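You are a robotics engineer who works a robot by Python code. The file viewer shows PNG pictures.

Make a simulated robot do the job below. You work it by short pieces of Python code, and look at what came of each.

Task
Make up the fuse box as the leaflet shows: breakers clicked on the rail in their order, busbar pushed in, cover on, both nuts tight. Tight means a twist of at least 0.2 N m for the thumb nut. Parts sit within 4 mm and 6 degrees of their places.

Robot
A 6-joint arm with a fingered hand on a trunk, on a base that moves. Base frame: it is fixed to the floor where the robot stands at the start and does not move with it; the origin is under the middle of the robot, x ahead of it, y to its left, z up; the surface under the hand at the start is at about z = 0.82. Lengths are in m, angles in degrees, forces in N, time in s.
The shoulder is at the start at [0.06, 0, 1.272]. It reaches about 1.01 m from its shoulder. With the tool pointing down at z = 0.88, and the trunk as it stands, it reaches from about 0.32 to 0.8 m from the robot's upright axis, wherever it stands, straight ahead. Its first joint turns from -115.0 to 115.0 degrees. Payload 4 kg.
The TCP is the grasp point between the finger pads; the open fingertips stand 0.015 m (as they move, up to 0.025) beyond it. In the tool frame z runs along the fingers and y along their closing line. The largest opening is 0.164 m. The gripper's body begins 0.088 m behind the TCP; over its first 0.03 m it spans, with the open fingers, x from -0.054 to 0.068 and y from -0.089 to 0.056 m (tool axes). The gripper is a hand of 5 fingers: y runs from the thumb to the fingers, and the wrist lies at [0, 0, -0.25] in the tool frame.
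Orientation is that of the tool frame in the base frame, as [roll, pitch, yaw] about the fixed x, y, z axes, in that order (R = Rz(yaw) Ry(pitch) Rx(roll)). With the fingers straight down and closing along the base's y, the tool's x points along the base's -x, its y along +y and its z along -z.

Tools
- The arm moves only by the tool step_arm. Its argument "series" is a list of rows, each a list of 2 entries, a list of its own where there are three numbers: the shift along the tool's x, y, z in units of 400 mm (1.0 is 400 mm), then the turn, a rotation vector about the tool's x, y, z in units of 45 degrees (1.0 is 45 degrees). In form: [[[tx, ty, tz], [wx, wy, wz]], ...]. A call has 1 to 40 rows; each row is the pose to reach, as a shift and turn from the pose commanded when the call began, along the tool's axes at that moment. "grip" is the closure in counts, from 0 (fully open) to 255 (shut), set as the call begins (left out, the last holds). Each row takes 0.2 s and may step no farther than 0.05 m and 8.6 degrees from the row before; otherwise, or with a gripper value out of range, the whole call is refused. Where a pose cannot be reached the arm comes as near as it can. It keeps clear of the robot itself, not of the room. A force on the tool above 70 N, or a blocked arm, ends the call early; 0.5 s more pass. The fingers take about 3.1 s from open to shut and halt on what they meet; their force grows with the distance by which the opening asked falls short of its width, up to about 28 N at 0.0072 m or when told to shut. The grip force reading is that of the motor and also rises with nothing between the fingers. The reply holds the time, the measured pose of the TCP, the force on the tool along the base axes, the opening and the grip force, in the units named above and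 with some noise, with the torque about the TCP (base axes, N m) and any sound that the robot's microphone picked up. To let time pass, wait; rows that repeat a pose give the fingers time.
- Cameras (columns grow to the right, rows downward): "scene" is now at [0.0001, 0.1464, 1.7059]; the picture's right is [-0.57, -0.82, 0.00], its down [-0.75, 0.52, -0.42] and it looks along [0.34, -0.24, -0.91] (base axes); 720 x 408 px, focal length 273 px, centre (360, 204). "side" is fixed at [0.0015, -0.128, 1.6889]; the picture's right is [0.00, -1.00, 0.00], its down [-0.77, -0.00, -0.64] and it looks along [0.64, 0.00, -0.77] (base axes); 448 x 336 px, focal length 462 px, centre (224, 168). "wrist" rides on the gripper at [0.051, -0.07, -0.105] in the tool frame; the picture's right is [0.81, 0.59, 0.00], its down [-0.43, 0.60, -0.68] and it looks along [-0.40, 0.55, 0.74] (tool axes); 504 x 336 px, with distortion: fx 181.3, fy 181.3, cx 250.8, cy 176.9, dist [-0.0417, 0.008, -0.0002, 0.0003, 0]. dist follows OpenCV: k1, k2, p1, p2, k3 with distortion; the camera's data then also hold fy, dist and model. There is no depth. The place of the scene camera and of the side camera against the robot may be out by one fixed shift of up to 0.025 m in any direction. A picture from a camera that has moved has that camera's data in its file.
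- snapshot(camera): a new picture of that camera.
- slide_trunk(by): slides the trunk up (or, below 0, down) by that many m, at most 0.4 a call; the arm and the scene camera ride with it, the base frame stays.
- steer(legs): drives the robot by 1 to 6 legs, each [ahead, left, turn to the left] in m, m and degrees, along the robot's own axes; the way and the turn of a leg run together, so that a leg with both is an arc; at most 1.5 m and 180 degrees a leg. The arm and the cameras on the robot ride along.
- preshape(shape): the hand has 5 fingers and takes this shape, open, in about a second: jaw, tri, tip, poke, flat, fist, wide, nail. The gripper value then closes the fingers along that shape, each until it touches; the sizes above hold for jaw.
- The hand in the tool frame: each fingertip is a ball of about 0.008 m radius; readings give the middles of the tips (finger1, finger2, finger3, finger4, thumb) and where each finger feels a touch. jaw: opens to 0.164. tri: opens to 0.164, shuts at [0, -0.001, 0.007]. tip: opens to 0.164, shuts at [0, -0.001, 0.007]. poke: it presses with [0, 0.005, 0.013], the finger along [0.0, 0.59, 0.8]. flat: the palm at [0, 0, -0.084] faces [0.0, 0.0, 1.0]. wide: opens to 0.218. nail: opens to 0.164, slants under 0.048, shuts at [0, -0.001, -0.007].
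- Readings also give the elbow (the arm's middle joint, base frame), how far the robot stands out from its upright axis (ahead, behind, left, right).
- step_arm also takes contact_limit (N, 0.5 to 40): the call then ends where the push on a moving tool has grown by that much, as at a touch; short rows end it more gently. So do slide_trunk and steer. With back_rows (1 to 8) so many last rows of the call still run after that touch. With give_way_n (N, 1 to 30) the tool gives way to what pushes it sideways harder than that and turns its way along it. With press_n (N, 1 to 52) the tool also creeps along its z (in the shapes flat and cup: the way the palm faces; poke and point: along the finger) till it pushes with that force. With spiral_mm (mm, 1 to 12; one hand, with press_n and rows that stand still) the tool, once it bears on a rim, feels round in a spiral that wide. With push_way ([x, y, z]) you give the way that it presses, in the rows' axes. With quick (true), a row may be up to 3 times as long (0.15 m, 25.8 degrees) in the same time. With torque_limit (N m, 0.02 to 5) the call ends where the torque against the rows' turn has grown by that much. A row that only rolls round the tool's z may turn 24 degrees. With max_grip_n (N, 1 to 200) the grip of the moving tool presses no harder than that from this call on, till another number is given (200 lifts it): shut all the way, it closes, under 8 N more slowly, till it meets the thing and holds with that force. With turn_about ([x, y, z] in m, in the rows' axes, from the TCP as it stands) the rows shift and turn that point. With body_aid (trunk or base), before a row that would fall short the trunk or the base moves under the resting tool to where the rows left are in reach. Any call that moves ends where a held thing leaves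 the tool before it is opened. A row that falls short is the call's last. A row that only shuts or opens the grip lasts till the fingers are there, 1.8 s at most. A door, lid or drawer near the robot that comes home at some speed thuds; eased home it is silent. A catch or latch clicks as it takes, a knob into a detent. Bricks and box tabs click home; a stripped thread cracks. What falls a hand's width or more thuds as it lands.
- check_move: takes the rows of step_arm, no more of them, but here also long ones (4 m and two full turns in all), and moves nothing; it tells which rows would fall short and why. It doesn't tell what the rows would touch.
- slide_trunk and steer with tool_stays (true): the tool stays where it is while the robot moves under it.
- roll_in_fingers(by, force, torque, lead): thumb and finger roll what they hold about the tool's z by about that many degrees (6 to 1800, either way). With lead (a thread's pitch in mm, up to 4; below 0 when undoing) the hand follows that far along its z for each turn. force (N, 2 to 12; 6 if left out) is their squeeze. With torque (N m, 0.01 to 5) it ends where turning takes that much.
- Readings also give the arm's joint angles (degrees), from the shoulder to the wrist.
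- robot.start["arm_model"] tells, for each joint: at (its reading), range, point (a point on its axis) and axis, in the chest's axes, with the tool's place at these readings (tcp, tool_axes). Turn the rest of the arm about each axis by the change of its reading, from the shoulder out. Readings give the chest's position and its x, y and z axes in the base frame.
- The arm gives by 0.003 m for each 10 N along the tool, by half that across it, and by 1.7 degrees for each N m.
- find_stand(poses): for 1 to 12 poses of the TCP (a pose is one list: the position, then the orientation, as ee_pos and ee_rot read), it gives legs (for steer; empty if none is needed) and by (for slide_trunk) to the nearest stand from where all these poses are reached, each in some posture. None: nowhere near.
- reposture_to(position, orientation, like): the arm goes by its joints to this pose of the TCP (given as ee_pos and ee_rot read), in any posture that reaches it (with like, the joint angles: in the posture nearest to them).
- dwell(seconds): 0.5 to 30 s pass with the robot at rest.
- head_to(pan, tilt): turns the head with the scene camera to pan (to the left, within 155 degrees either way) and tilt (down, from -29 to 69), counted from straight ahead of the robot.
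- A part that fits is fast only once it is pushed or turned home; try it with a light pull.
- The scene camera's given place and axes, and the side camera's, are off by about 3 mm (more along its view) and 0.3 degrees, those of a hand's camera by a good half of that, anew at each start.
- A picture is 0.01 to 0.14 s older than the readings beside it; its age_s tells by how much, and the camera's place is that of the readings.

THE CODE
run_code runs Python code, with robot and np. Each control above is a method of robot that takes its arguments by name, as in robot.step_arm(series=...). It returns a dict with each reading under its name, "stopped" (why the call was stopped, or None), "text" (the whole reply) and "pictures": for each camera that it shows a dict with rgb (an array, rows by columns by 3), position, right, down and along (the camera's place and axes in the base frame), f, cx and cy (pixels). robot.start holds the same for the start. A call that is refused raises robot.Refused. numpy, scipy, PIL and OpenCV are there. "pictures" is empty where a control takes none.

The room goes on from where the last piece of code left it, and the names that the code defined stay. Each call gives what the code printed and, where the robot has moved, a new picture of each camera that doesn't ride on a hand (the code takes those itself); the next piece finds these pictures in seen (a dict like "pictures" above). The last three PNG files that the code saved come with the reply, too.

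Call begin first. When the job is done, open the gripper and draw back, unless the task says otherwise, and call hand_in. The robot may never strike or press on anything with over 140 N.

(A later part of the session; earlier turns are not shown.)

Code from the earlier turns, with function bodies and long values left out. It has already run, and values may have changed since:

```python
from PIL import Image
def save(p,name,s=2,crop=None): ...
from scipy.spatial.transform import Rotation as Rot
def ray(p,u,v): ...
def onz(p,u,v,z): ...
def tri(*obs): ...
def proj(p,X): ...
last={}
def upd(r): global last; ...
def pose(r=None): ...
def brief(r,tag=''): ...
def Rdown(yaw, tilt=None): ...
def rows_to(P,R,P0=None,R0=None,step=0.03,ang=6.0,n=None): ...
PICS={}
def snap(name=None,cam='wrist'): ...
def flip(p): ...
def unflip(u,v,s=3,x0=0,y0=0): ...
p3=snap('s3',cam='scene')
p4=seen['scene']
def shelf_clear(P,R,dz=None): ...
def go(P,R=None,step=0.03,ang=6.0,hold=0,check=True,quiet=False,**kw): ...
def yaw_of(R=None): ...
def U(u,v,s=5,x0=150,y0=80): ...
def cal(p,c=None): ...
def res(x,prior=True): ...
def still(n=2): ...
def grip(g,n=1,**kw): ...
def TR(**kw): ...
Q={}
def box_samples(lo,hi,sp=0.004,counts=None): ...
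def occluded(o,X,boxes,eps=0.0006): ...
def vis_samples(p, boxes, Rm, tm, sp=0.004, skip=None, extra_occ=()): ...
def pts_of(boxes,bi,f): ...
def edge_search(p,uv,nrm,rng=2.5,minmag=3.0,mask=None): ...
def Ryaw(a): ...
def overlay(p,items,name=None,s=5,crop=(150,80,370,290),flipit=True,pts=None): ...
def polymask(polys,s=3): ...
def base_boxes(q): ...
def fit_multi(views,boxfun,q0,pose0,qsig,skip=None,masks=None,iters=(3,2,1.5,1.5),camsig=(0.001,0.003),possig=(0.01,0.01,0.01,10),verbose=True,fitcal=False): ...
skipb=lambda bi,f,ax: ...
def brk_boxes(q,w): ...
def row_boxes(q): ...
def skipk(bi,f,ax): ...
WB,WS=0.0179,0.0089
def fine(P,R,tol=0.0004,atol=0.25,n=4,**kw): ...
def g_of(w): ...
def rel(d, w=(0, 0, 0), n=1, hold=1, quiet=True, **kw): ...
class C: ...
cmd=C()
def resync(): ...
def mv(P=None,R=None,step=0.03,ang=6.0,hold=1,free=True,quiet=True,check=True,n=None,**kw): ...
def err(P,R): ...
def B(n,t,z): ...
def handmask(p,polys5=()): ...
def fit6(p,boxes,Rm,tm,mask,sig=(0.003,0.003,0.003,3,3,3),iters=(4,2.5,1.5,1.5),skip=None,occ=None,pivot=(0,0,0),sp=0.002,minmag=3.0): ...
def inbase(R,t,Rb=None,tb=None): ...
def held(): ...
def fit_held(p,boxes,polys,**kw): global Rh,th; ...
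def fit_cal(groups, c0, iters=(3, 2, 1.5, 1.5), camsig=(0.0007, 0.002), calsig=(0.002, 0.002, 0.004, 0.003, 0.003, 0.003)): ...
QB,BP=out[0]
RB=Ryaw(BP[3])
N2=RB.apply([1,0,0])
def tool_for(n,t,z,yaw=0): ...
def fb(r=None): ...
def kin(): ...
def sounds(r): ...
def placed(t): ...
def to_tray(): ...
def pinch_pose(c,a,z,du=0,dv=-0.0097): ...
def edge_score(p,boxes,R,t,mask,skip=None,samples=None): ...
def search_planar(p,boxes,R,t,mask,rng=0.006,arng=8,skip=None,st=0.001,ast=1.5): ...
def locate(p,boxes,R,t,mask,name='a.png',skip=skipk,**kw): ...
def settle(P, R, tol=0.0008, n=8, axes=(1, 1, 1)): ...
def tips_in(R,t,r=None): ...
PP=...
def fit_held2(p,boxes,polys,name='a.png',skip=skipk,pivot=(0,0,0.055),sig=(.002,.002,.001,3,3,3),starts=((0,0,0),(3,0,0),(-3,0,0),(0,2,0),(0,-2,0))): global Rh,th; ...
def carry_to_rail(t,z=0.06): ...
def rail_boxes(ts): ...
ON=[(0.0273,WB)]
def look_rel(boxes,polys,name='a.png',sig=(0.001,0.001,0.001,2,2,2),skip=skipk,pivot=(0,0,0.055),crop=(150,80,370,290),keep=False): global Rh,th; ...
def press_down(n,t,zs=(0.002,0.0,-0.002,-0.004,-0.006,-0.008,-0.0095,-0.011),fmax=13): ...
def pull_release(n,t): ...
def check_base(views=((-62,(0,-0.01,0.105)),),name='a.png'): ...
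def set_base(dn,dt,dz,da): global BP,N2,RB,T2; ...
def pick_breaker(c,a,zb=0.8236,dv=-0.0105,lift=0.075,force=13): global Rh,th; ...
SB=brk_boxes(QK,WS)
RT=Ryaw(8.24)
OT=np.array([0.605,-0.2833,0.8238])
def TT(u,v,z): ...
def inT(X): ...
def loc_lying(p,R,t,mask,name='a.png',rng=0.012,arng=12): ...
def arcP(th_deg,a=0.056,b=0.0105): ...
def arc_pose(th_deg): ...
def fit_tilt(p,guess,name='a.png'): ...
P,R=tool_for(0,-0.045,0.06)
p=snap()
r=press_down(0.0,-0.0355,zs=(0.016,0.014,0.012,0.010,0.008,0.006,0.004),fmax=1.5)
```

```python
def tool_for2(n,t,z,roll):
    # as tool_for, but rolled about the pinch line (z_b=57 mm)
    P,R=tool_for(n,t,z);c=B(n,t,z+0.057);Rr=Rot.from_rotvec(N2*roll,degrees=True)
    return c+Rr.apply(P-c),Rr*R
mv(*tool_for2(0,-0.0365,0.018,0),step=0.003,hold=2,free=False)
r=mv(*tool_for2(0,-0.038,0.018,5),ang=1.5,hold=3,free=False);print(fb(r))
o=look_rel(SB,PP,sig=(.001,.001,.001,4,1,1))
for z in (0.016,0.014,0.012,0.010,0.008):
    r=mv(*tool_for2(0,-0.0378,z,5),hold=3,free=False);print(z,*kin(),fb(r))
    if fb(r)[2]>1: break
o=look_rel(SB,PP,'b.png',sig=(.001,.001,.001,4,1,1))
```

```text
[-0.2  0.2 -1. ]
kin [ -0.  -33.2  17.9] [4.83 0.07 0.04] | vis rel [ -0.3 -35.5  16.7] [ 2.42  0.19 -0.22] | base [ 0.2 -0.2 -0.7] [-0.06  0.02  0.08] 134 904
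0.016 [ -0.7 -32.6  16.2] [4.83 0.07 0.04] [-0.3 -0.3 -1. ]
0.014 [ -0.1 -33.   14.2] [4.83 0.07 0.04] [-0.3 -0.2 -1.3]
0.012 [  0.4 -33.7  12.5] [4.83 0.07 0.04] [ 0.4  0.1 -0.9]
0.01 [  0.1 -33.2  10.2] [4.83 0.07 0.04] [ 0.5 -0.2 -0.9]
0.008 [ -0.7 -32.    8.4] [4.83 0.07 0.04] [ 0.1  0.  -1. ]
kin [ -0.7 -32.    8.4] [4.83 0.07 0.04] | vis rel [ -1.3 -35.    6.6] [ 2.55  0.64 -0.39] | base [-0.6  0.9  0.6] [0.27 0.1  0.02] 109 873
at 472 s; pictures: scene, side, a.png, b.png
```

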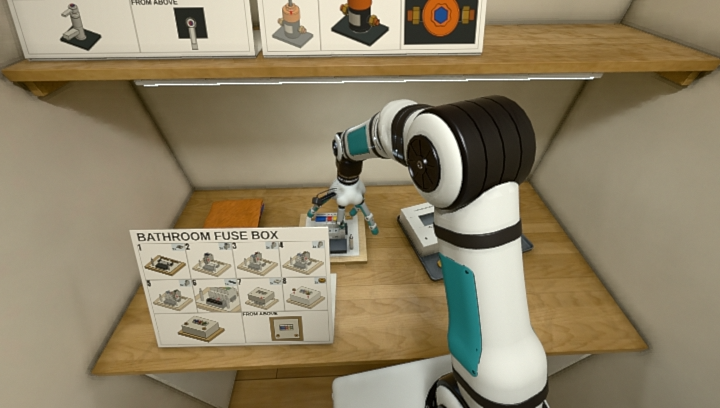

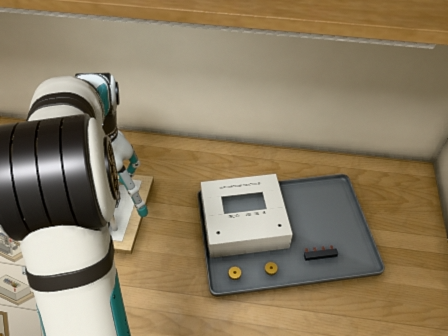

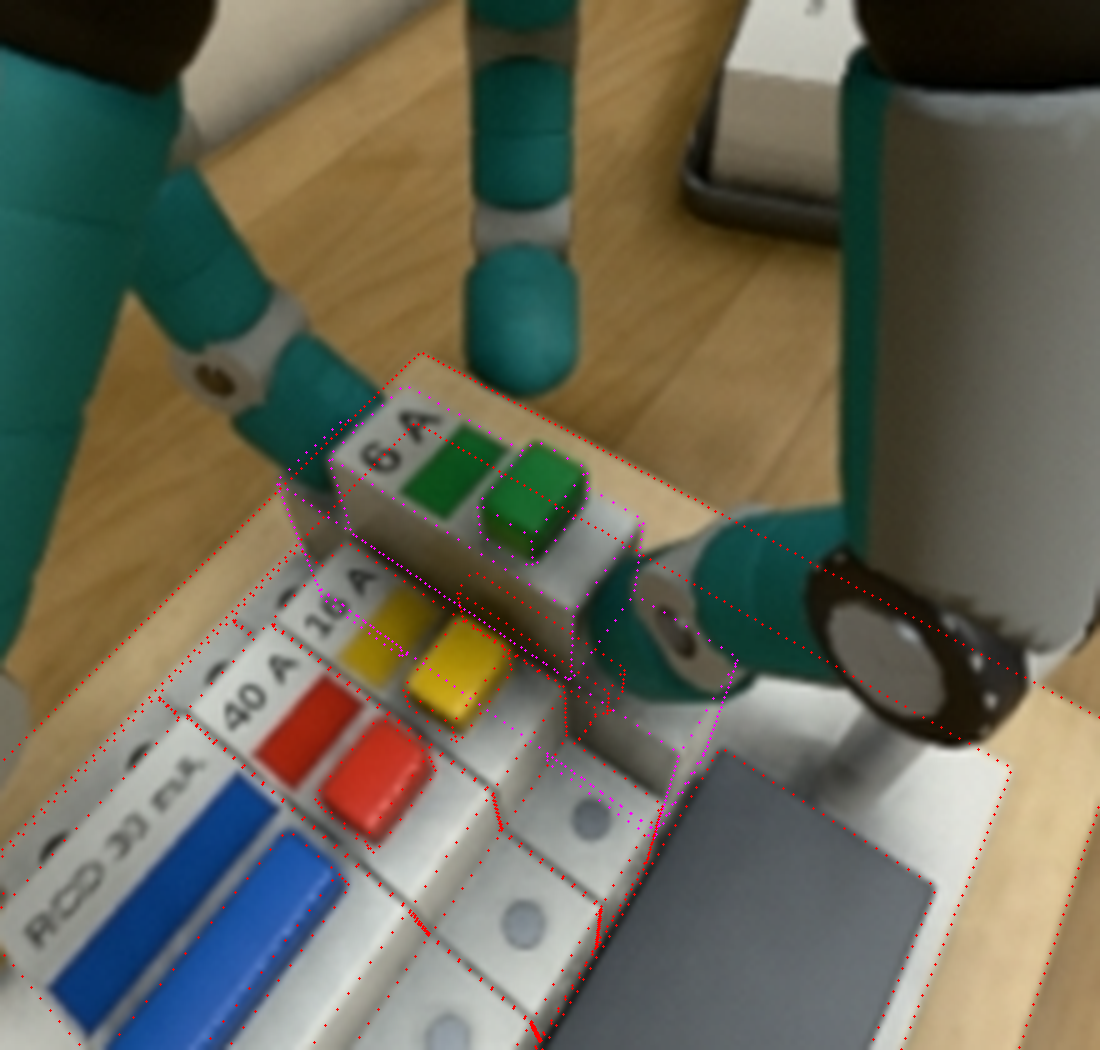

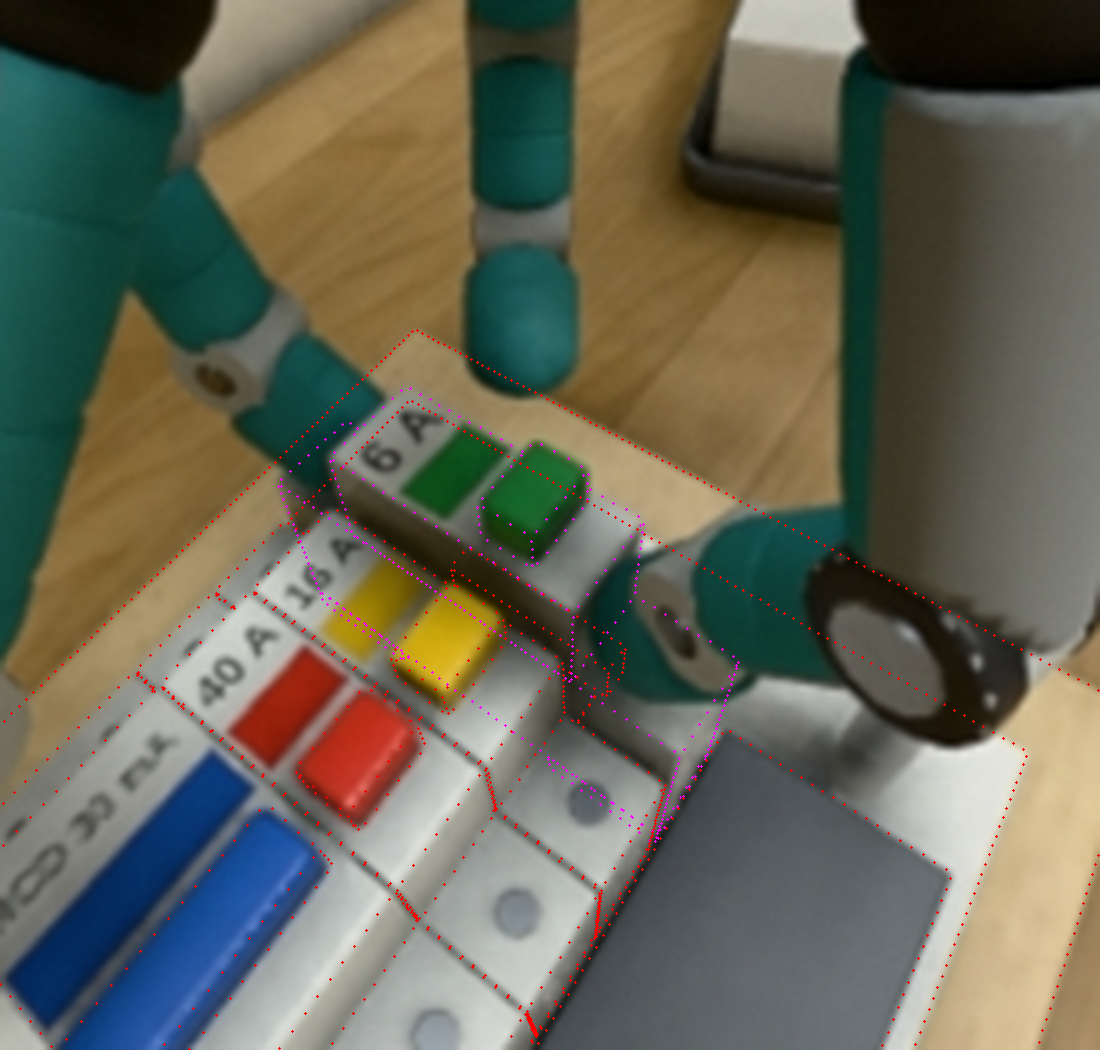

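```python
for z in (0.006,0.004,0.002,0.0,-0.002,-0.004,-0.006,-0.008,-0.010,-0.012):
    r=mv(*tool_for2(0.0003,-0.0367,z,2.5),hold=3,free=False);print(z,*kin(),fb(r),sounds(r))
    if fb(r)[2]>10 or sounds(r): break
p=snap();save(flip(p),'a.png',5,(150,80,370,290))
```

```text
0.006 [  0.6 -34.9   5.5] [ 2.53 -0.25 -0.11] [-0.  -0.2 -1. ] []
0.004 [ -0.7 -34.1   3.6] [ 2.53 -0.25 -0.11] [ 0.1 -0.1 -0.9] []
0.002 [ -0.5 -34.1   2.1] [ 2.53 -0.25 -0.11] [ 0.2  0.  -1.1] []
0.0 [  0.7 -33.5   0.5] [ 2.53 -0.25 -0.11] [ 0.2 -0.7 -1. ] []
-0.002 [  0.2 -31.6  -2.8] [ 2.53 -0.25 -0.11] [-0.2 -0.  -1. ] []
-0.004 [  0.8 -33.9  -4.5] [ 2.53 -0.25 -0.11] [ 0.  -0.4 -0.1] []
-0.006 [  1.2 -33.1  -6.3] [ 2.63 -0.27 -0.01] [-0.   0.1  2.4] []
 ee_pos=[0.5944, 0.1314, 0.9036] ee_rot=[-179.9, -2.6, 64.3] ft_force=[-0.7, 0.2, 5.6] ft_torque=[0.04, -0.01, -0.01] gripper_width=0.0439 finger_force=3.6 
    > mean force: [0.11, -0.51, 5.0]
    > touch: [-, [0.0164, 0.0183, 0.0074], -, -, [0.0019, -0.0232, 0.0053]]
    > joints allow a turn about the tool's z of: [130.0, -210.0]
    > heard: snap
-0.008 [  0.2 -35.1  -6.2] [ 2.63 -0.27 -0.01] [ 0.2 -0.5  5. ] ['heard: snap']
at 479 s; pictures: scene, side, a.png
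```

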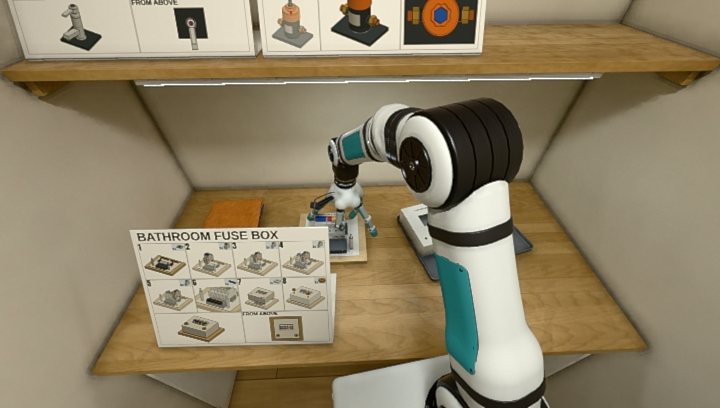

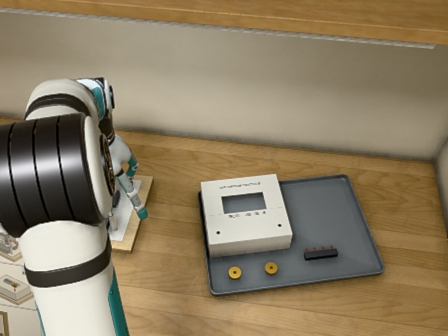

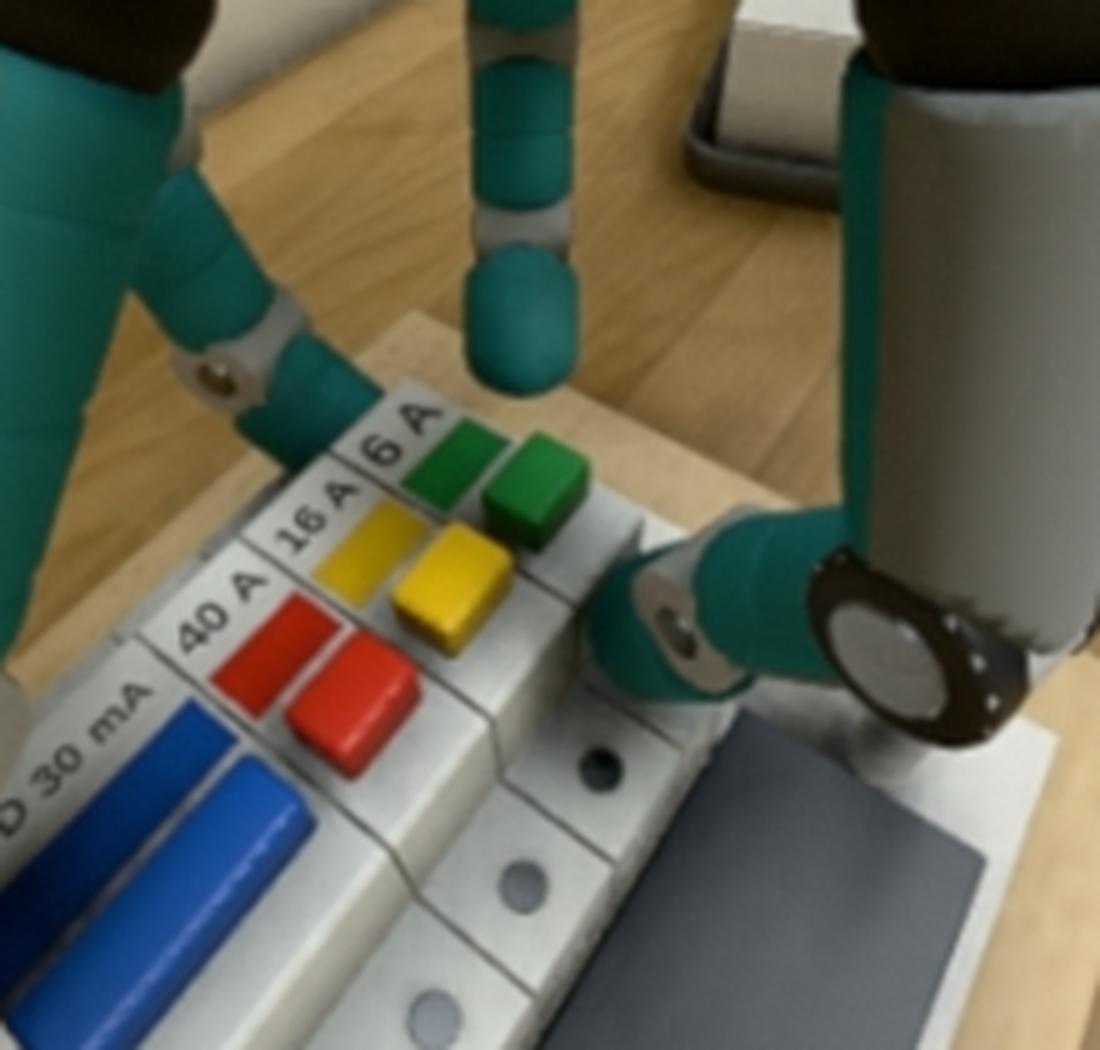

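```python
for z in (-0.005,-0.003):
    r=mv(*tool_for2(0.0003,-0.0367,z,2.5),hold=3,free=False);print(z,*kin(),fb(r),sounds(r))
r=mv(*tool_for2(0.0003,-0.0367,-0.0045,2.5),hold=1,free=False)
r=grip(160,2);mv(cmd.P+[0,0,0.048],step=0.008)
ON.append((-0.0362,WS))
upd(robot.preshape(shape='jaw'))
o=check_base(((-62,(-0.03,-0.01,0.105)),))
PICS['f0']=o[0][0]
mv(B(-0.02,-0.06,0.12),Rdown(-45));mv((0.52,-0.1,0.965),Rdown(-45))
mv((0.47,-0.31,0.93),Rdown(-45),step=0.025,hold=3);snap('u0')
mv((0.485,-0.32,0.91),Rdown(20),hold=3);snap('u1')
for nm,f in zip(('u0','u1'),'bc'): save(flip(PICS[nm]),f+'.png',5,(150,80,370,290))
```

```text
-0.005 [  0.7 -33.9  -4.2] [ 2.5  -0.34 -0.01] [ 0.2 -0.   0.7] []
-0.003 [  0.6 -33.9  -3.7] [ 2.5  -0.34 -0.01] [ 0.9 -0.6 -1.5] []
base [-0.   1.6  0.6] [-0.17  0.24  0.12]
at 498 s; pictures: scene, side, a.png, b.png, c.png
```

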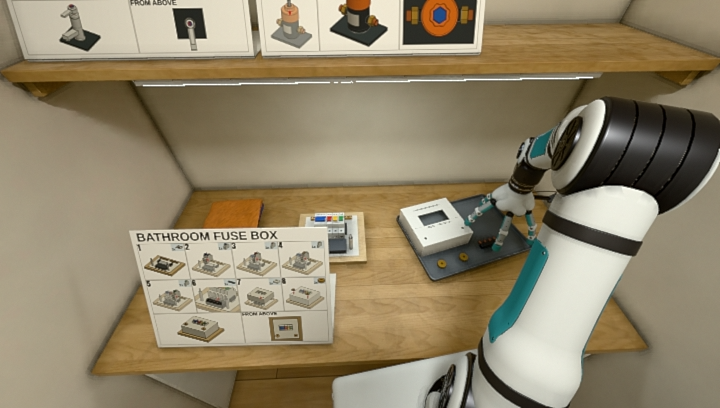

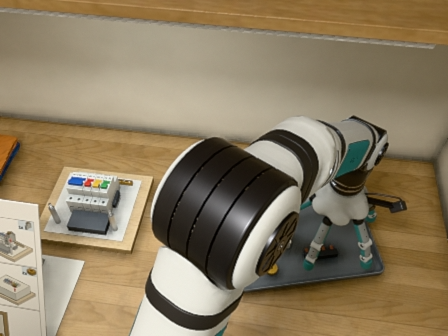

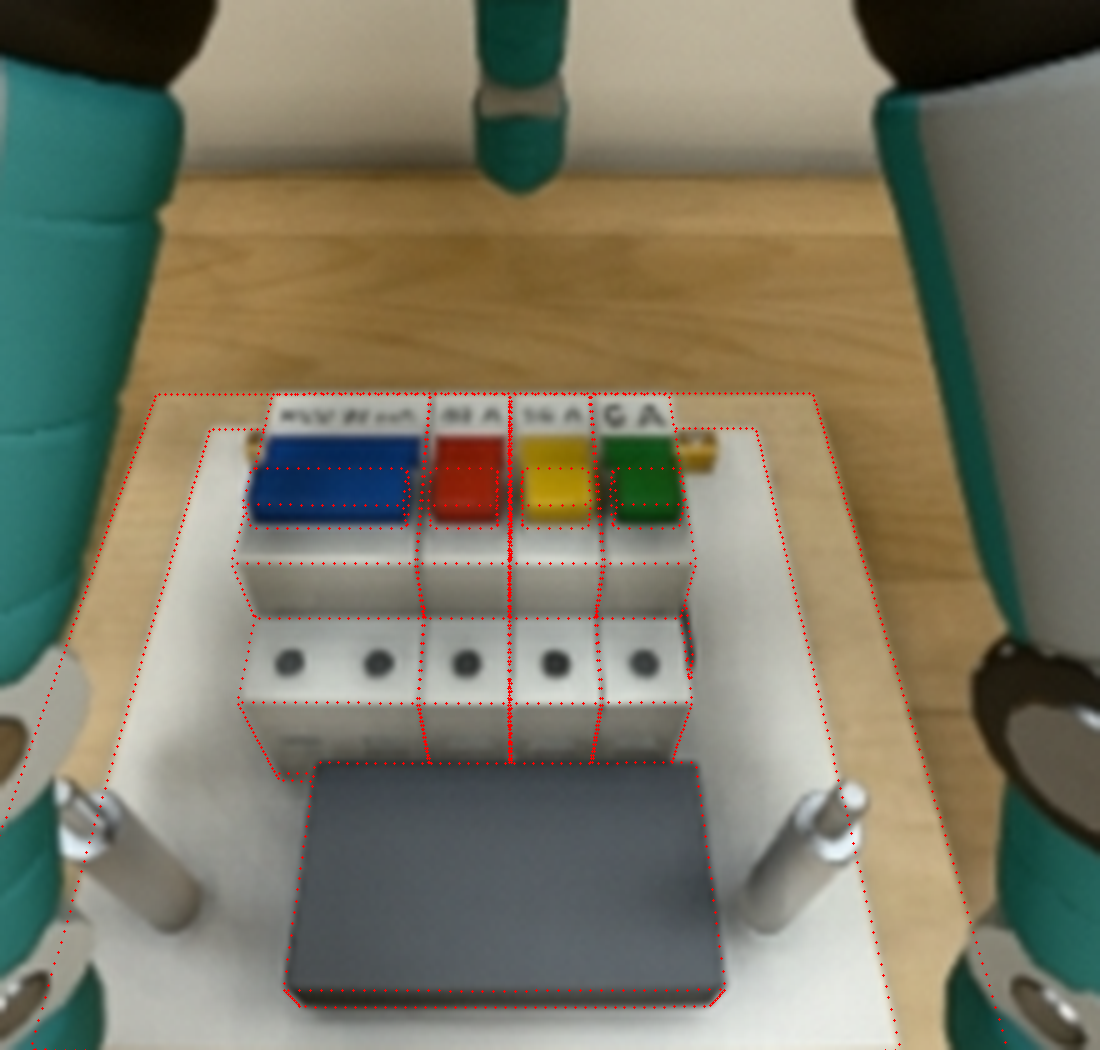

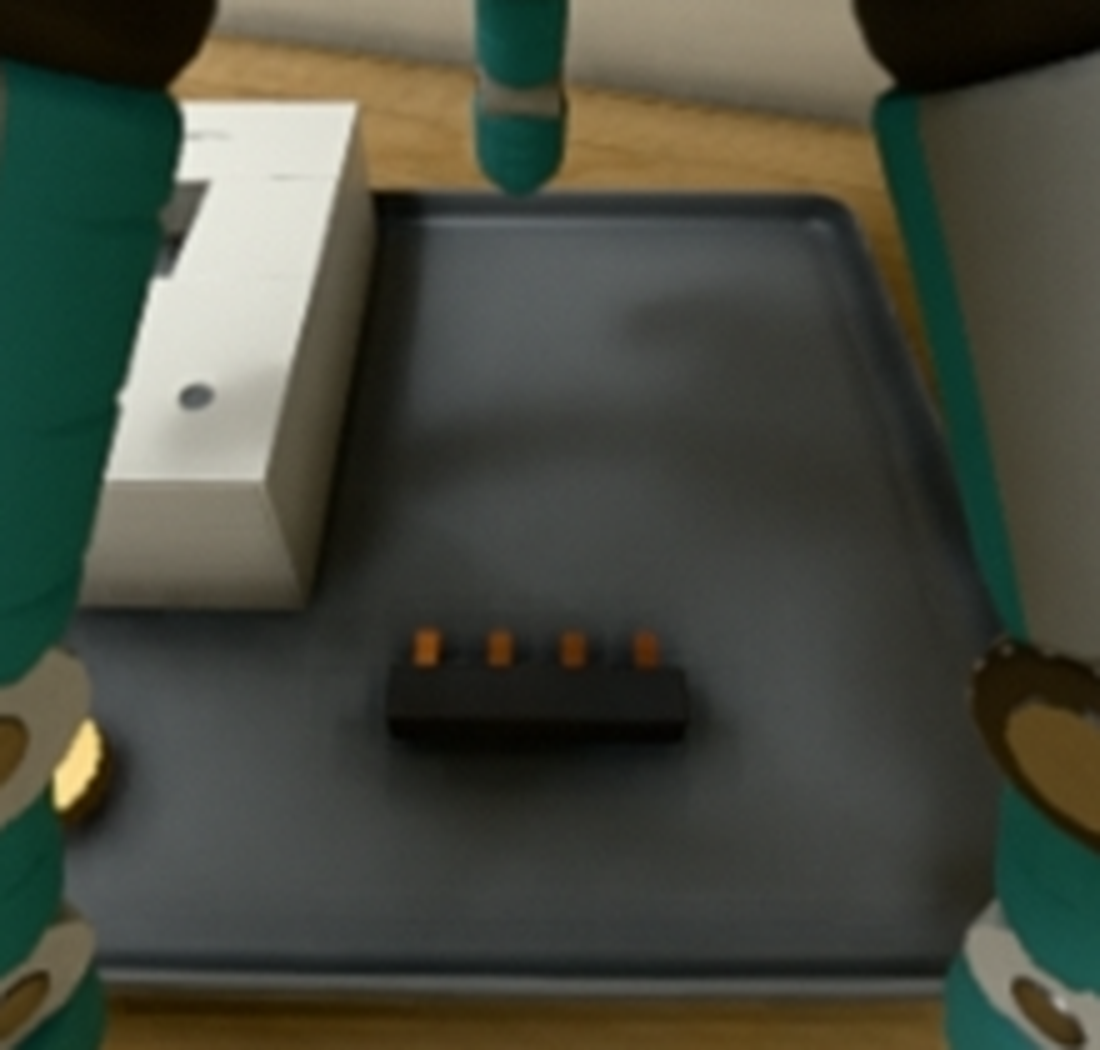

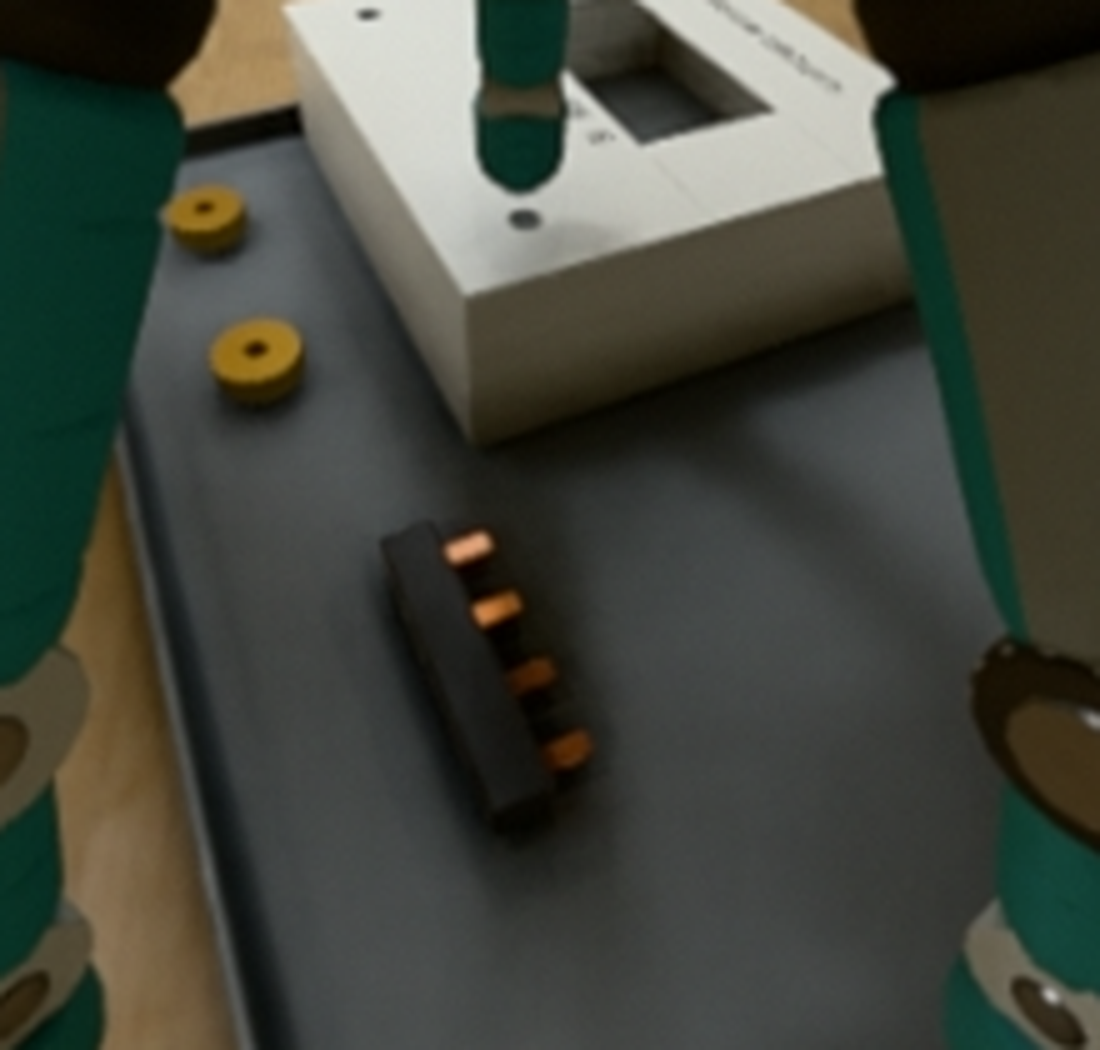

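```python
def gam(p,g=0.5):
    q={k:v for k,v in p.items() if k not in('f32','grad')};q['rgb']=(255*(p['rgb']/255.)**g).astype(np.uint8);return q
def bus_boxes(q):
    w,hl,h,L,pw,z0,z1,pit=q
    return [((-w,-hl,0),(0,hl,h))]+[((0,i*pit-pw,z0),(L,i*pit+pw,z1)) for i in (-1.5,-0.5,0.5,1.5)]
skipu=lambda bi,f,ax:(bi>0 and (f[2]==0 or f[0]==0))
tipc=(Q['pin1']+Q['pin4'])/2
pu=np.r_[(tipc-RT.apply([0.011,0,0]))[:2],0.8238,8.2]
uv=[gam(PICS[k],0.6) for k in ('u0','u1','t1','t2','y0')]
qu,pu,cs,dc=fit_multi(uv,bus_boxes,np.array([0.012,0.036,0.012,0.011,0.003,0.005,0.007,0.018]),pu,np.array([.003,.002,.003,.003,.001,.002,.002,.0005]),skip=skipu,possig=(0.005,0.005,0.0005,3))
print(qu*1000,pu);print(np.round(dc[:,:3]*1000,1))
ims=[overlay(cs[i],[(bus_boxes(qu),Ryaw(pu[3]),pu[:3],(0,255,0))],None,s=8,crop=c) for i,c in ((0,(215,180,300,245)),(1,(210,180,295,255)))]
Image.fromarray(np.concatenate(ims,0)).save('a.png')
# slot height on the breakers (tray view t0)
o_,d_=ray(cal(PICS['t0']),*U(620,603));nx=RT.apply([1,0,0]);X=o_+d_*((OT@nx-0.041)-o_@nx)/(d_@nx);print('slot z',inT(X))
save(flip(gam(PICS['l1'],0.7)),'b.png',12,(228,95,315,170))
```

```text
n [98, 105, 110, 113, 107] rms 0.6946552940340819
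[13.0415 34.282  13.1816 11.282   2.9584  5.0005  7.0002 17.9346] [ 0.4793 -0.3118  0.8236  8.2355]
[[-0.4 -0.3  0.5]
 [ 0.4  0.7  0.5]
 [ 0.2  0.4 -0.3]
 [ 0.4  0.5  0.2]
 [-0.1  0.6 -0.2]]
slot z [-41.  -54.6  25.1]
at 498 s; pictures: a.png, b.png
```

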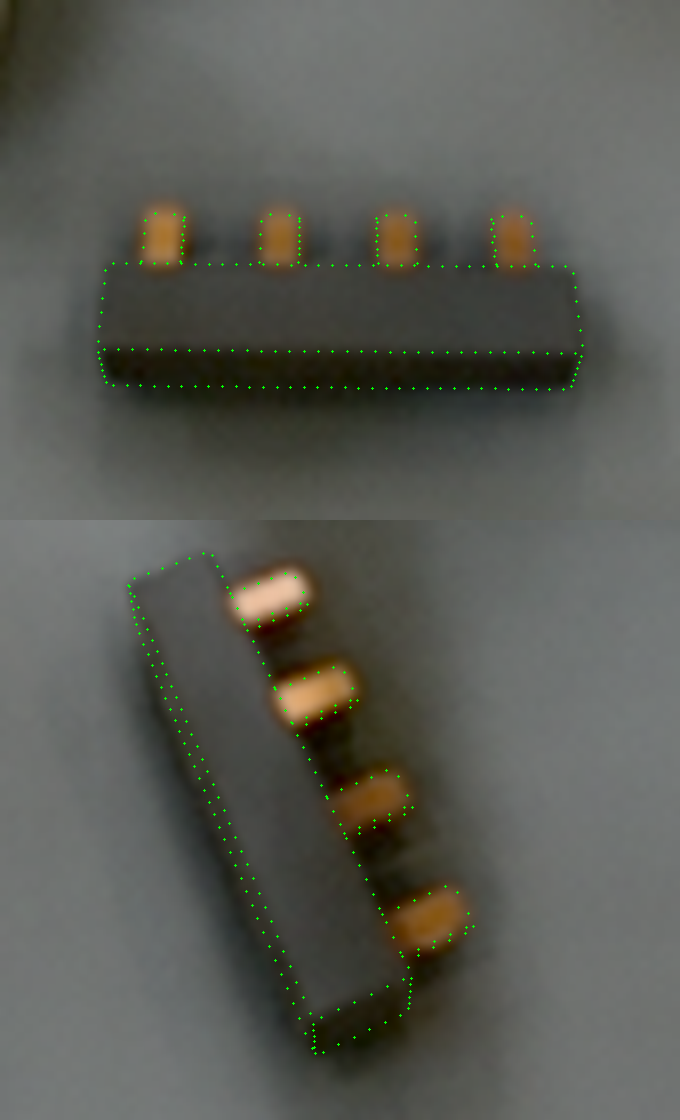

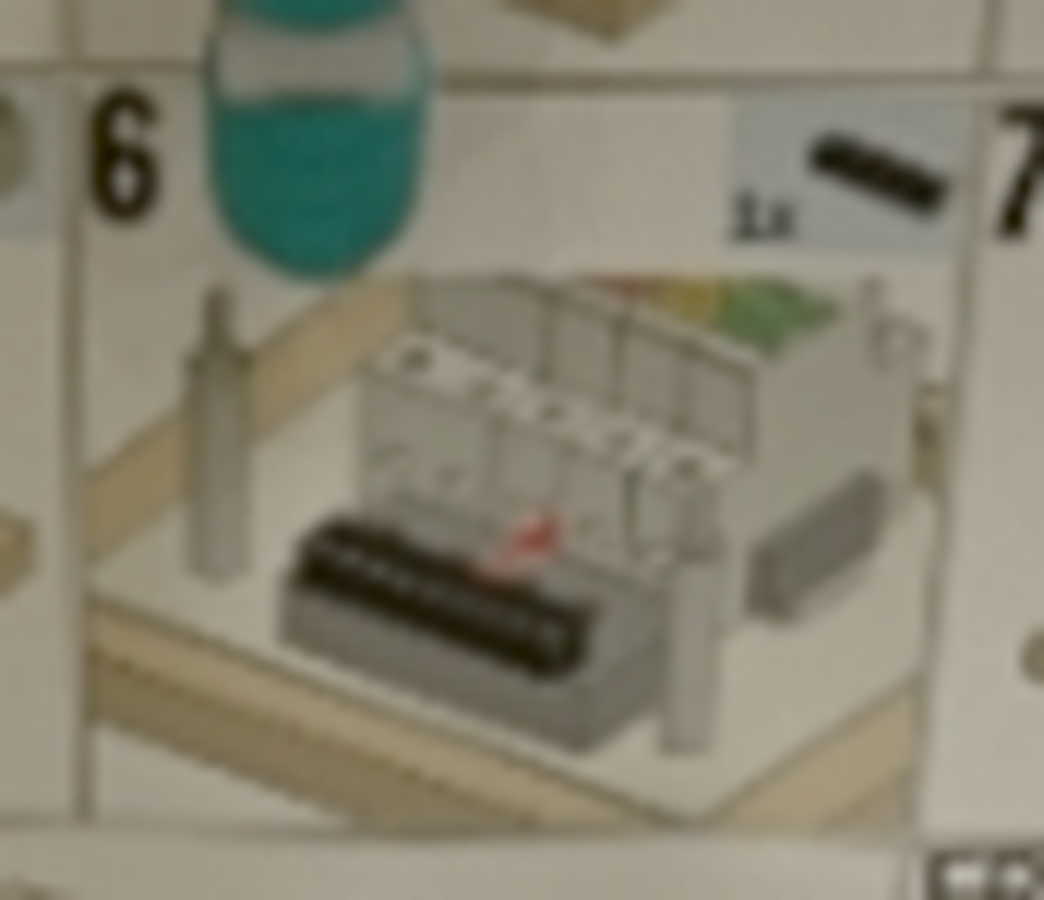

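```python
def tool_ray(p,uv):
    o,d=ray(cal(p),*uv);P,R=p['ee'];return R.inv().apply(o-P),R.inv().apply(d)
pp=PICS['r2']
for nm,big,small in (('r=90',(1098/3*5-750,700/3*5-400),(1075/3*5-750,843/3*5-400)),('r=56',((1012/4+110-150)*5,(688/4+60-80)*5),((820/4+110-150)*5,(705/4+60-80)*5)),('r=40',(955,700),(730,690)),('r=30',(870,655),(672,628)),('r=17',(788,592),(612,565))):
    out_=[]
    for uv_ in (big,small):
        o,d=tool_ray(pp,U(*uv_));out_.append(np.round((o+d*(0.0095-o[0])/d[0])[1:]*1000,1))
    print(nm,out_)
# leaflet stand
for uv_ in ((300,341),(470,240),(866,66)): X=onz(cal(PICS['b4']),*U(*uv_),0.822);print('stand',X,np.round(RB.inv().apply(X-BP[:3])*1000))
X=tri((cal(PICS['b0']),*unflip(270,168)),(p4,329,227),(p3,333.5,336.5));print('top corner',X,np.round(RB.inv().apply(X[0]-BP[:3])*1000))
mv((0.42,-0.33,0.98),Rdown(-60))
r=upd(robot.preshape(shape='poke'));print(r['fingertips'],r['gripper_width'])
p=snap();save(flip(p),'a.png',2.5)
save(snap(cam='side'),'b.png',5,(270,130,448,300));save(snap(cam='scene'),'c.png',6,(440,130,620,290))
```

```text
r=90 [array([-72.6, -45.8]), array([-84.1, -16.9])]
r=56 [array([-71.8, -45.3]), array([-60.6, -16.1])]
r=40 [array([-64.5, -41.7]), array([-48. , -14.5])]
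r=30 [array([-57.9, -38.2]), array([-39. , -14.4])]
r=17 [array([-49.5, -36.6]), array([-28.8, -14.2])]
stand [0.46   0.1811 0.822 ] [-141.  -17.  -24.]
stand [0.462 0.266 0.822] [-151.   68.  -24.]
stand [0.5049 0.5179 0.822 ] [-144.  323.  -24.]
top corner (array([0.4205, 0.169 , 1.0905]), [0.0042, 0.0012, 0.0033]) [-179.  -34.  244.]
[[0.0233, -0.0066, -0.0283], [0.0154, 0.0202, -0.0283], [-0.0156, 0.0203, -0.0292], [-0.0238, -0.0078, -0.0267], [-0.0001, 0.0029, 0.0046]] 0.0001
at 503 s; pictures: scene, side, a.png, b.png, c.png
```

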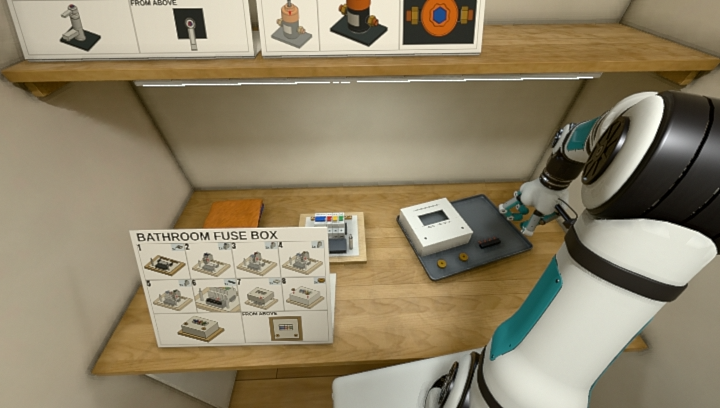

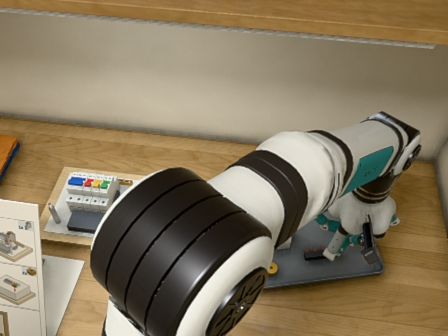

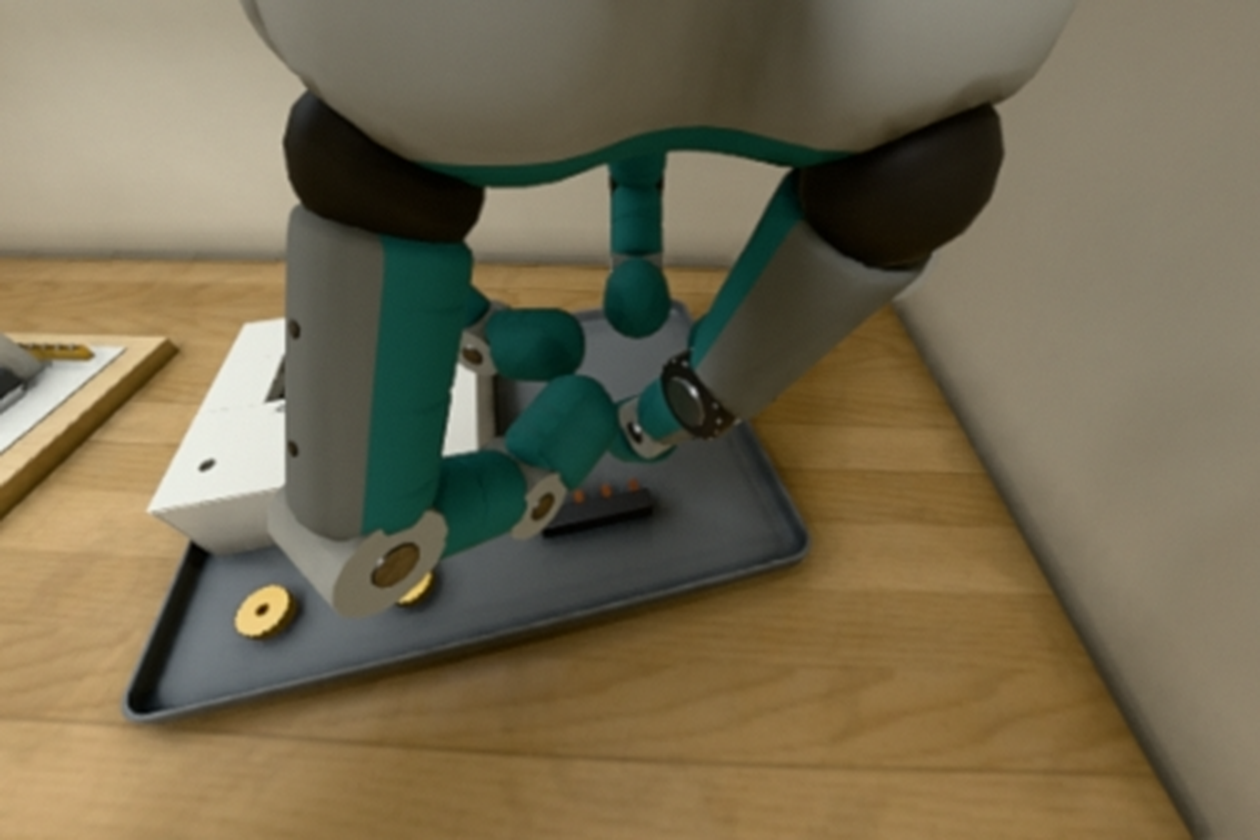

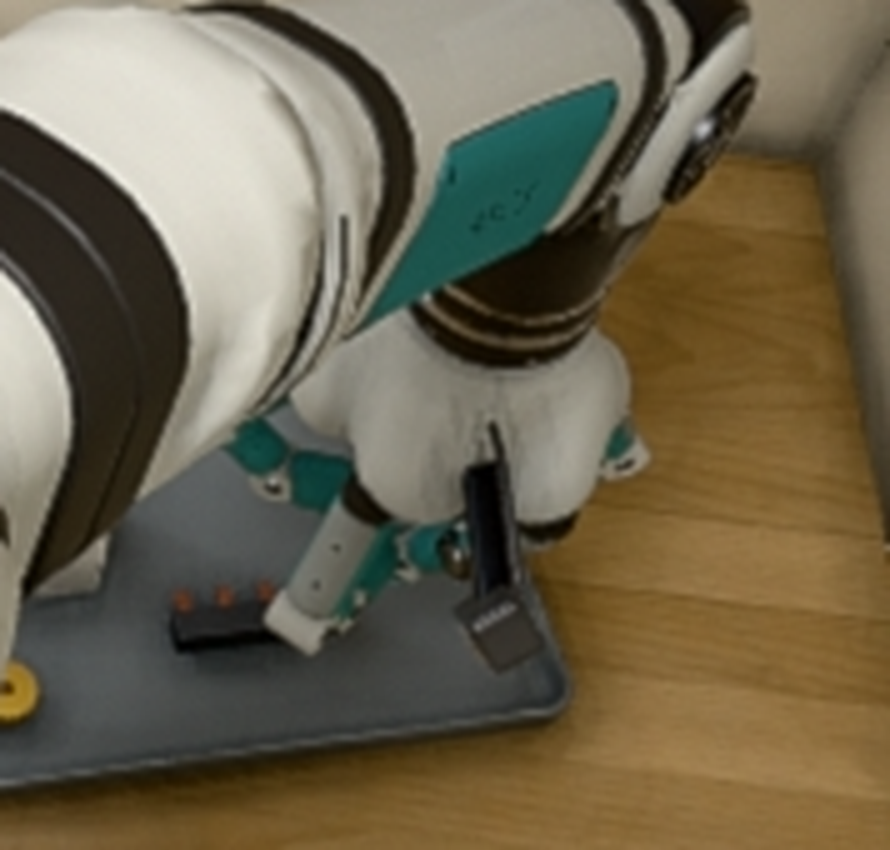

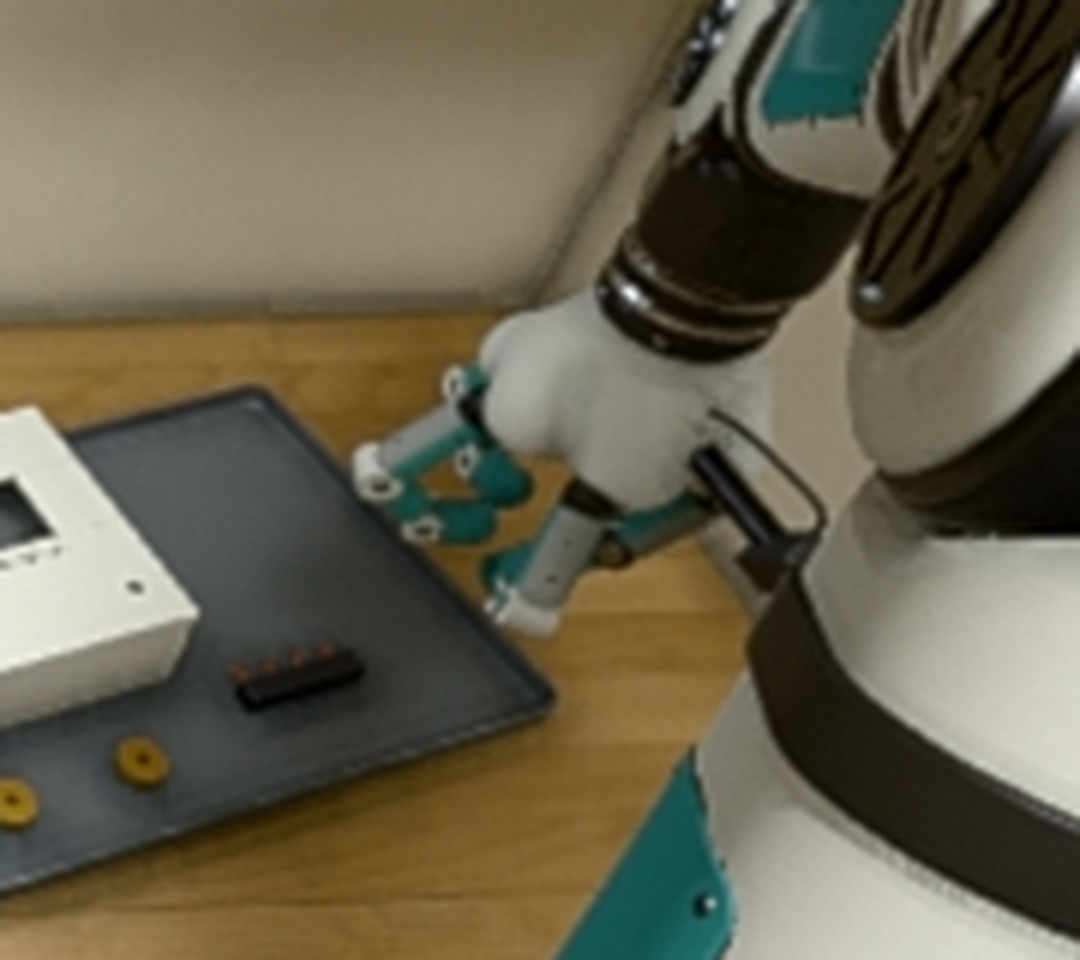

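```python
QU=np.array([0.0133,0.0345,0.0135,0.0113,0.003,0.006,0.008,0.018]);UB=bus_boxes(QU)
upd(robot.preshape(shape='tri'));grip(g_of(0.026),2,max_grip_n=3.5);print(last['fingertips'])
cu=pu[:3].copy();Ru=Ryaw(pu[3]);Rg=Rdown(pu[3]-90)
Pg=cu+Ru.apply([-0.0048,0,0.0165])
mv(Pg+[0,0,0.08],Rg);mv(Pg+[0,0,0.025],Rg,step=0.008,contact_limit=2,hold=2)
p=gam(snap(),0.6)
PU=[[(540,560),(600,480),(760,450),(800,50),(1300,0),(1400,700),(900,700),(760,640),(600,660)],[(-200,0),(200,60),(300,290),(450,400),(440,490),(330,480),(240,400),(140,300),(95,640),(100,760),(70,1050),(-300,1300)],[(460,0),(585,0),(585,430),(465,430)]]
c2,a2=locate(p,UB,Ru,cu,handmask(p,PU),skip=skipu,rng=0.003,arng=3);print(tips_in(Ryaw(a2),c2))
```

```text
[[0.1116, -0.0366, -0.0088], [0.0121, 0.0171, 0.0073], [-0.0118, 0.0172, 0.0072], [-0.1099, -0.0355, -0.0087], [0.0006, -0.0218, 0.0069]]
located [ 0.4797 -0.3118  0.8232] 7.67 121
[[ -43.1  112.1   51.7]
 [  10.4   11.9   33.1]
 [  10.7  -12.    33.3]
 [ -40.7 -109.5   49.1]
 [ -27.7   -0.7   34. ]]
at 511 s; pictures: scene, side, a.png
```

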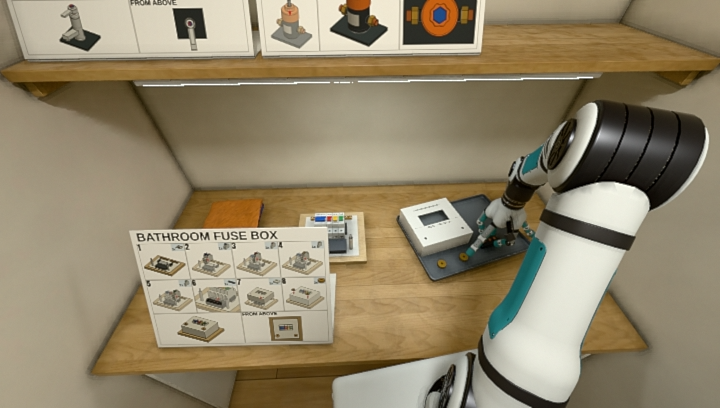

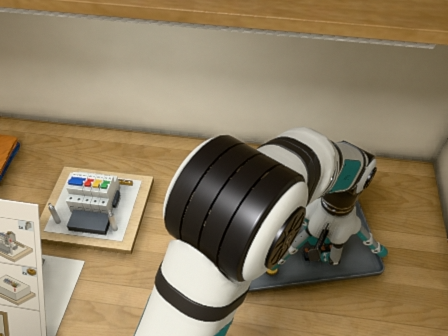

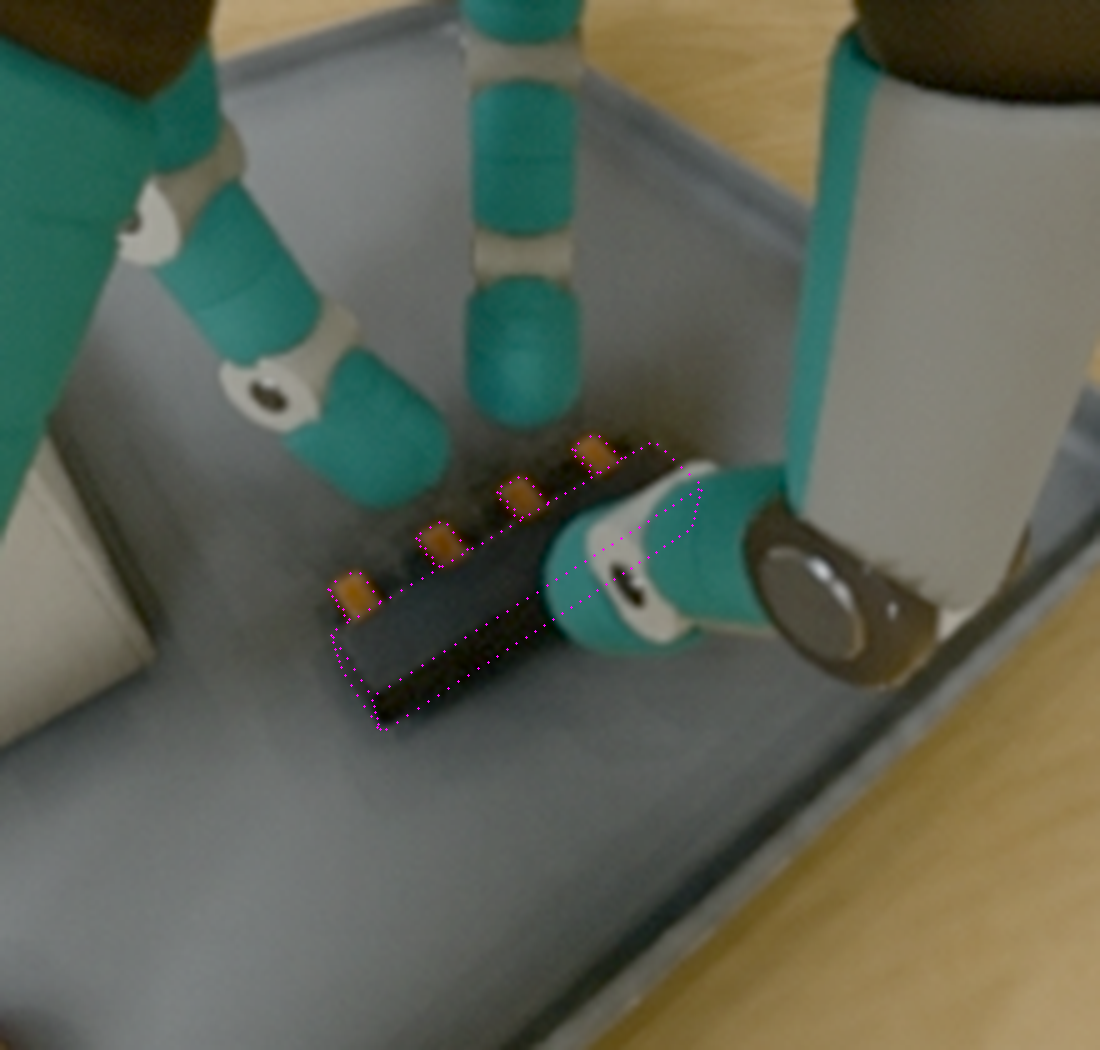

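```python
Pg=Pg+Ru.apply([0.001,0,0])
mv(Pg+[0,0,0.011],Rg,step=0.003,contact_limit=1.5)
for dz in (0.008,0.006,0.004,0.002,0.0005):
    r=mv(Pg+[0,0,dz],Rg,hold=3,free=False);print(dz,tips_in(Ru,cu)[[1,2,4],2],r['mean force'],r.get('touch'))
    if r.get('touch') or r['mean force'][2]>1: break
p=gam(snap(),0.6);overlay(cal(p),[(UB,Ru,cu,(255,0,255))],'a.png')
```

```text
0.008 [17.3 17.5 18.1] [-0.21, 0.1, 0.13] None
0.006 [16.1 16.3 16.9] [0.22, -0.14, -0.35] None
0.004 [13.6 13.8 14.4] [-0.03, 0.21, 0.38] None
0.002 [10.4 10.6 11.2] [-0.05, -0.3, -0.18] None
0.0005 [ 9.5  9.7 10.3] [0.05, -0.13, -0.07] None
at 517 s; pictures: scene, side, a.png
```

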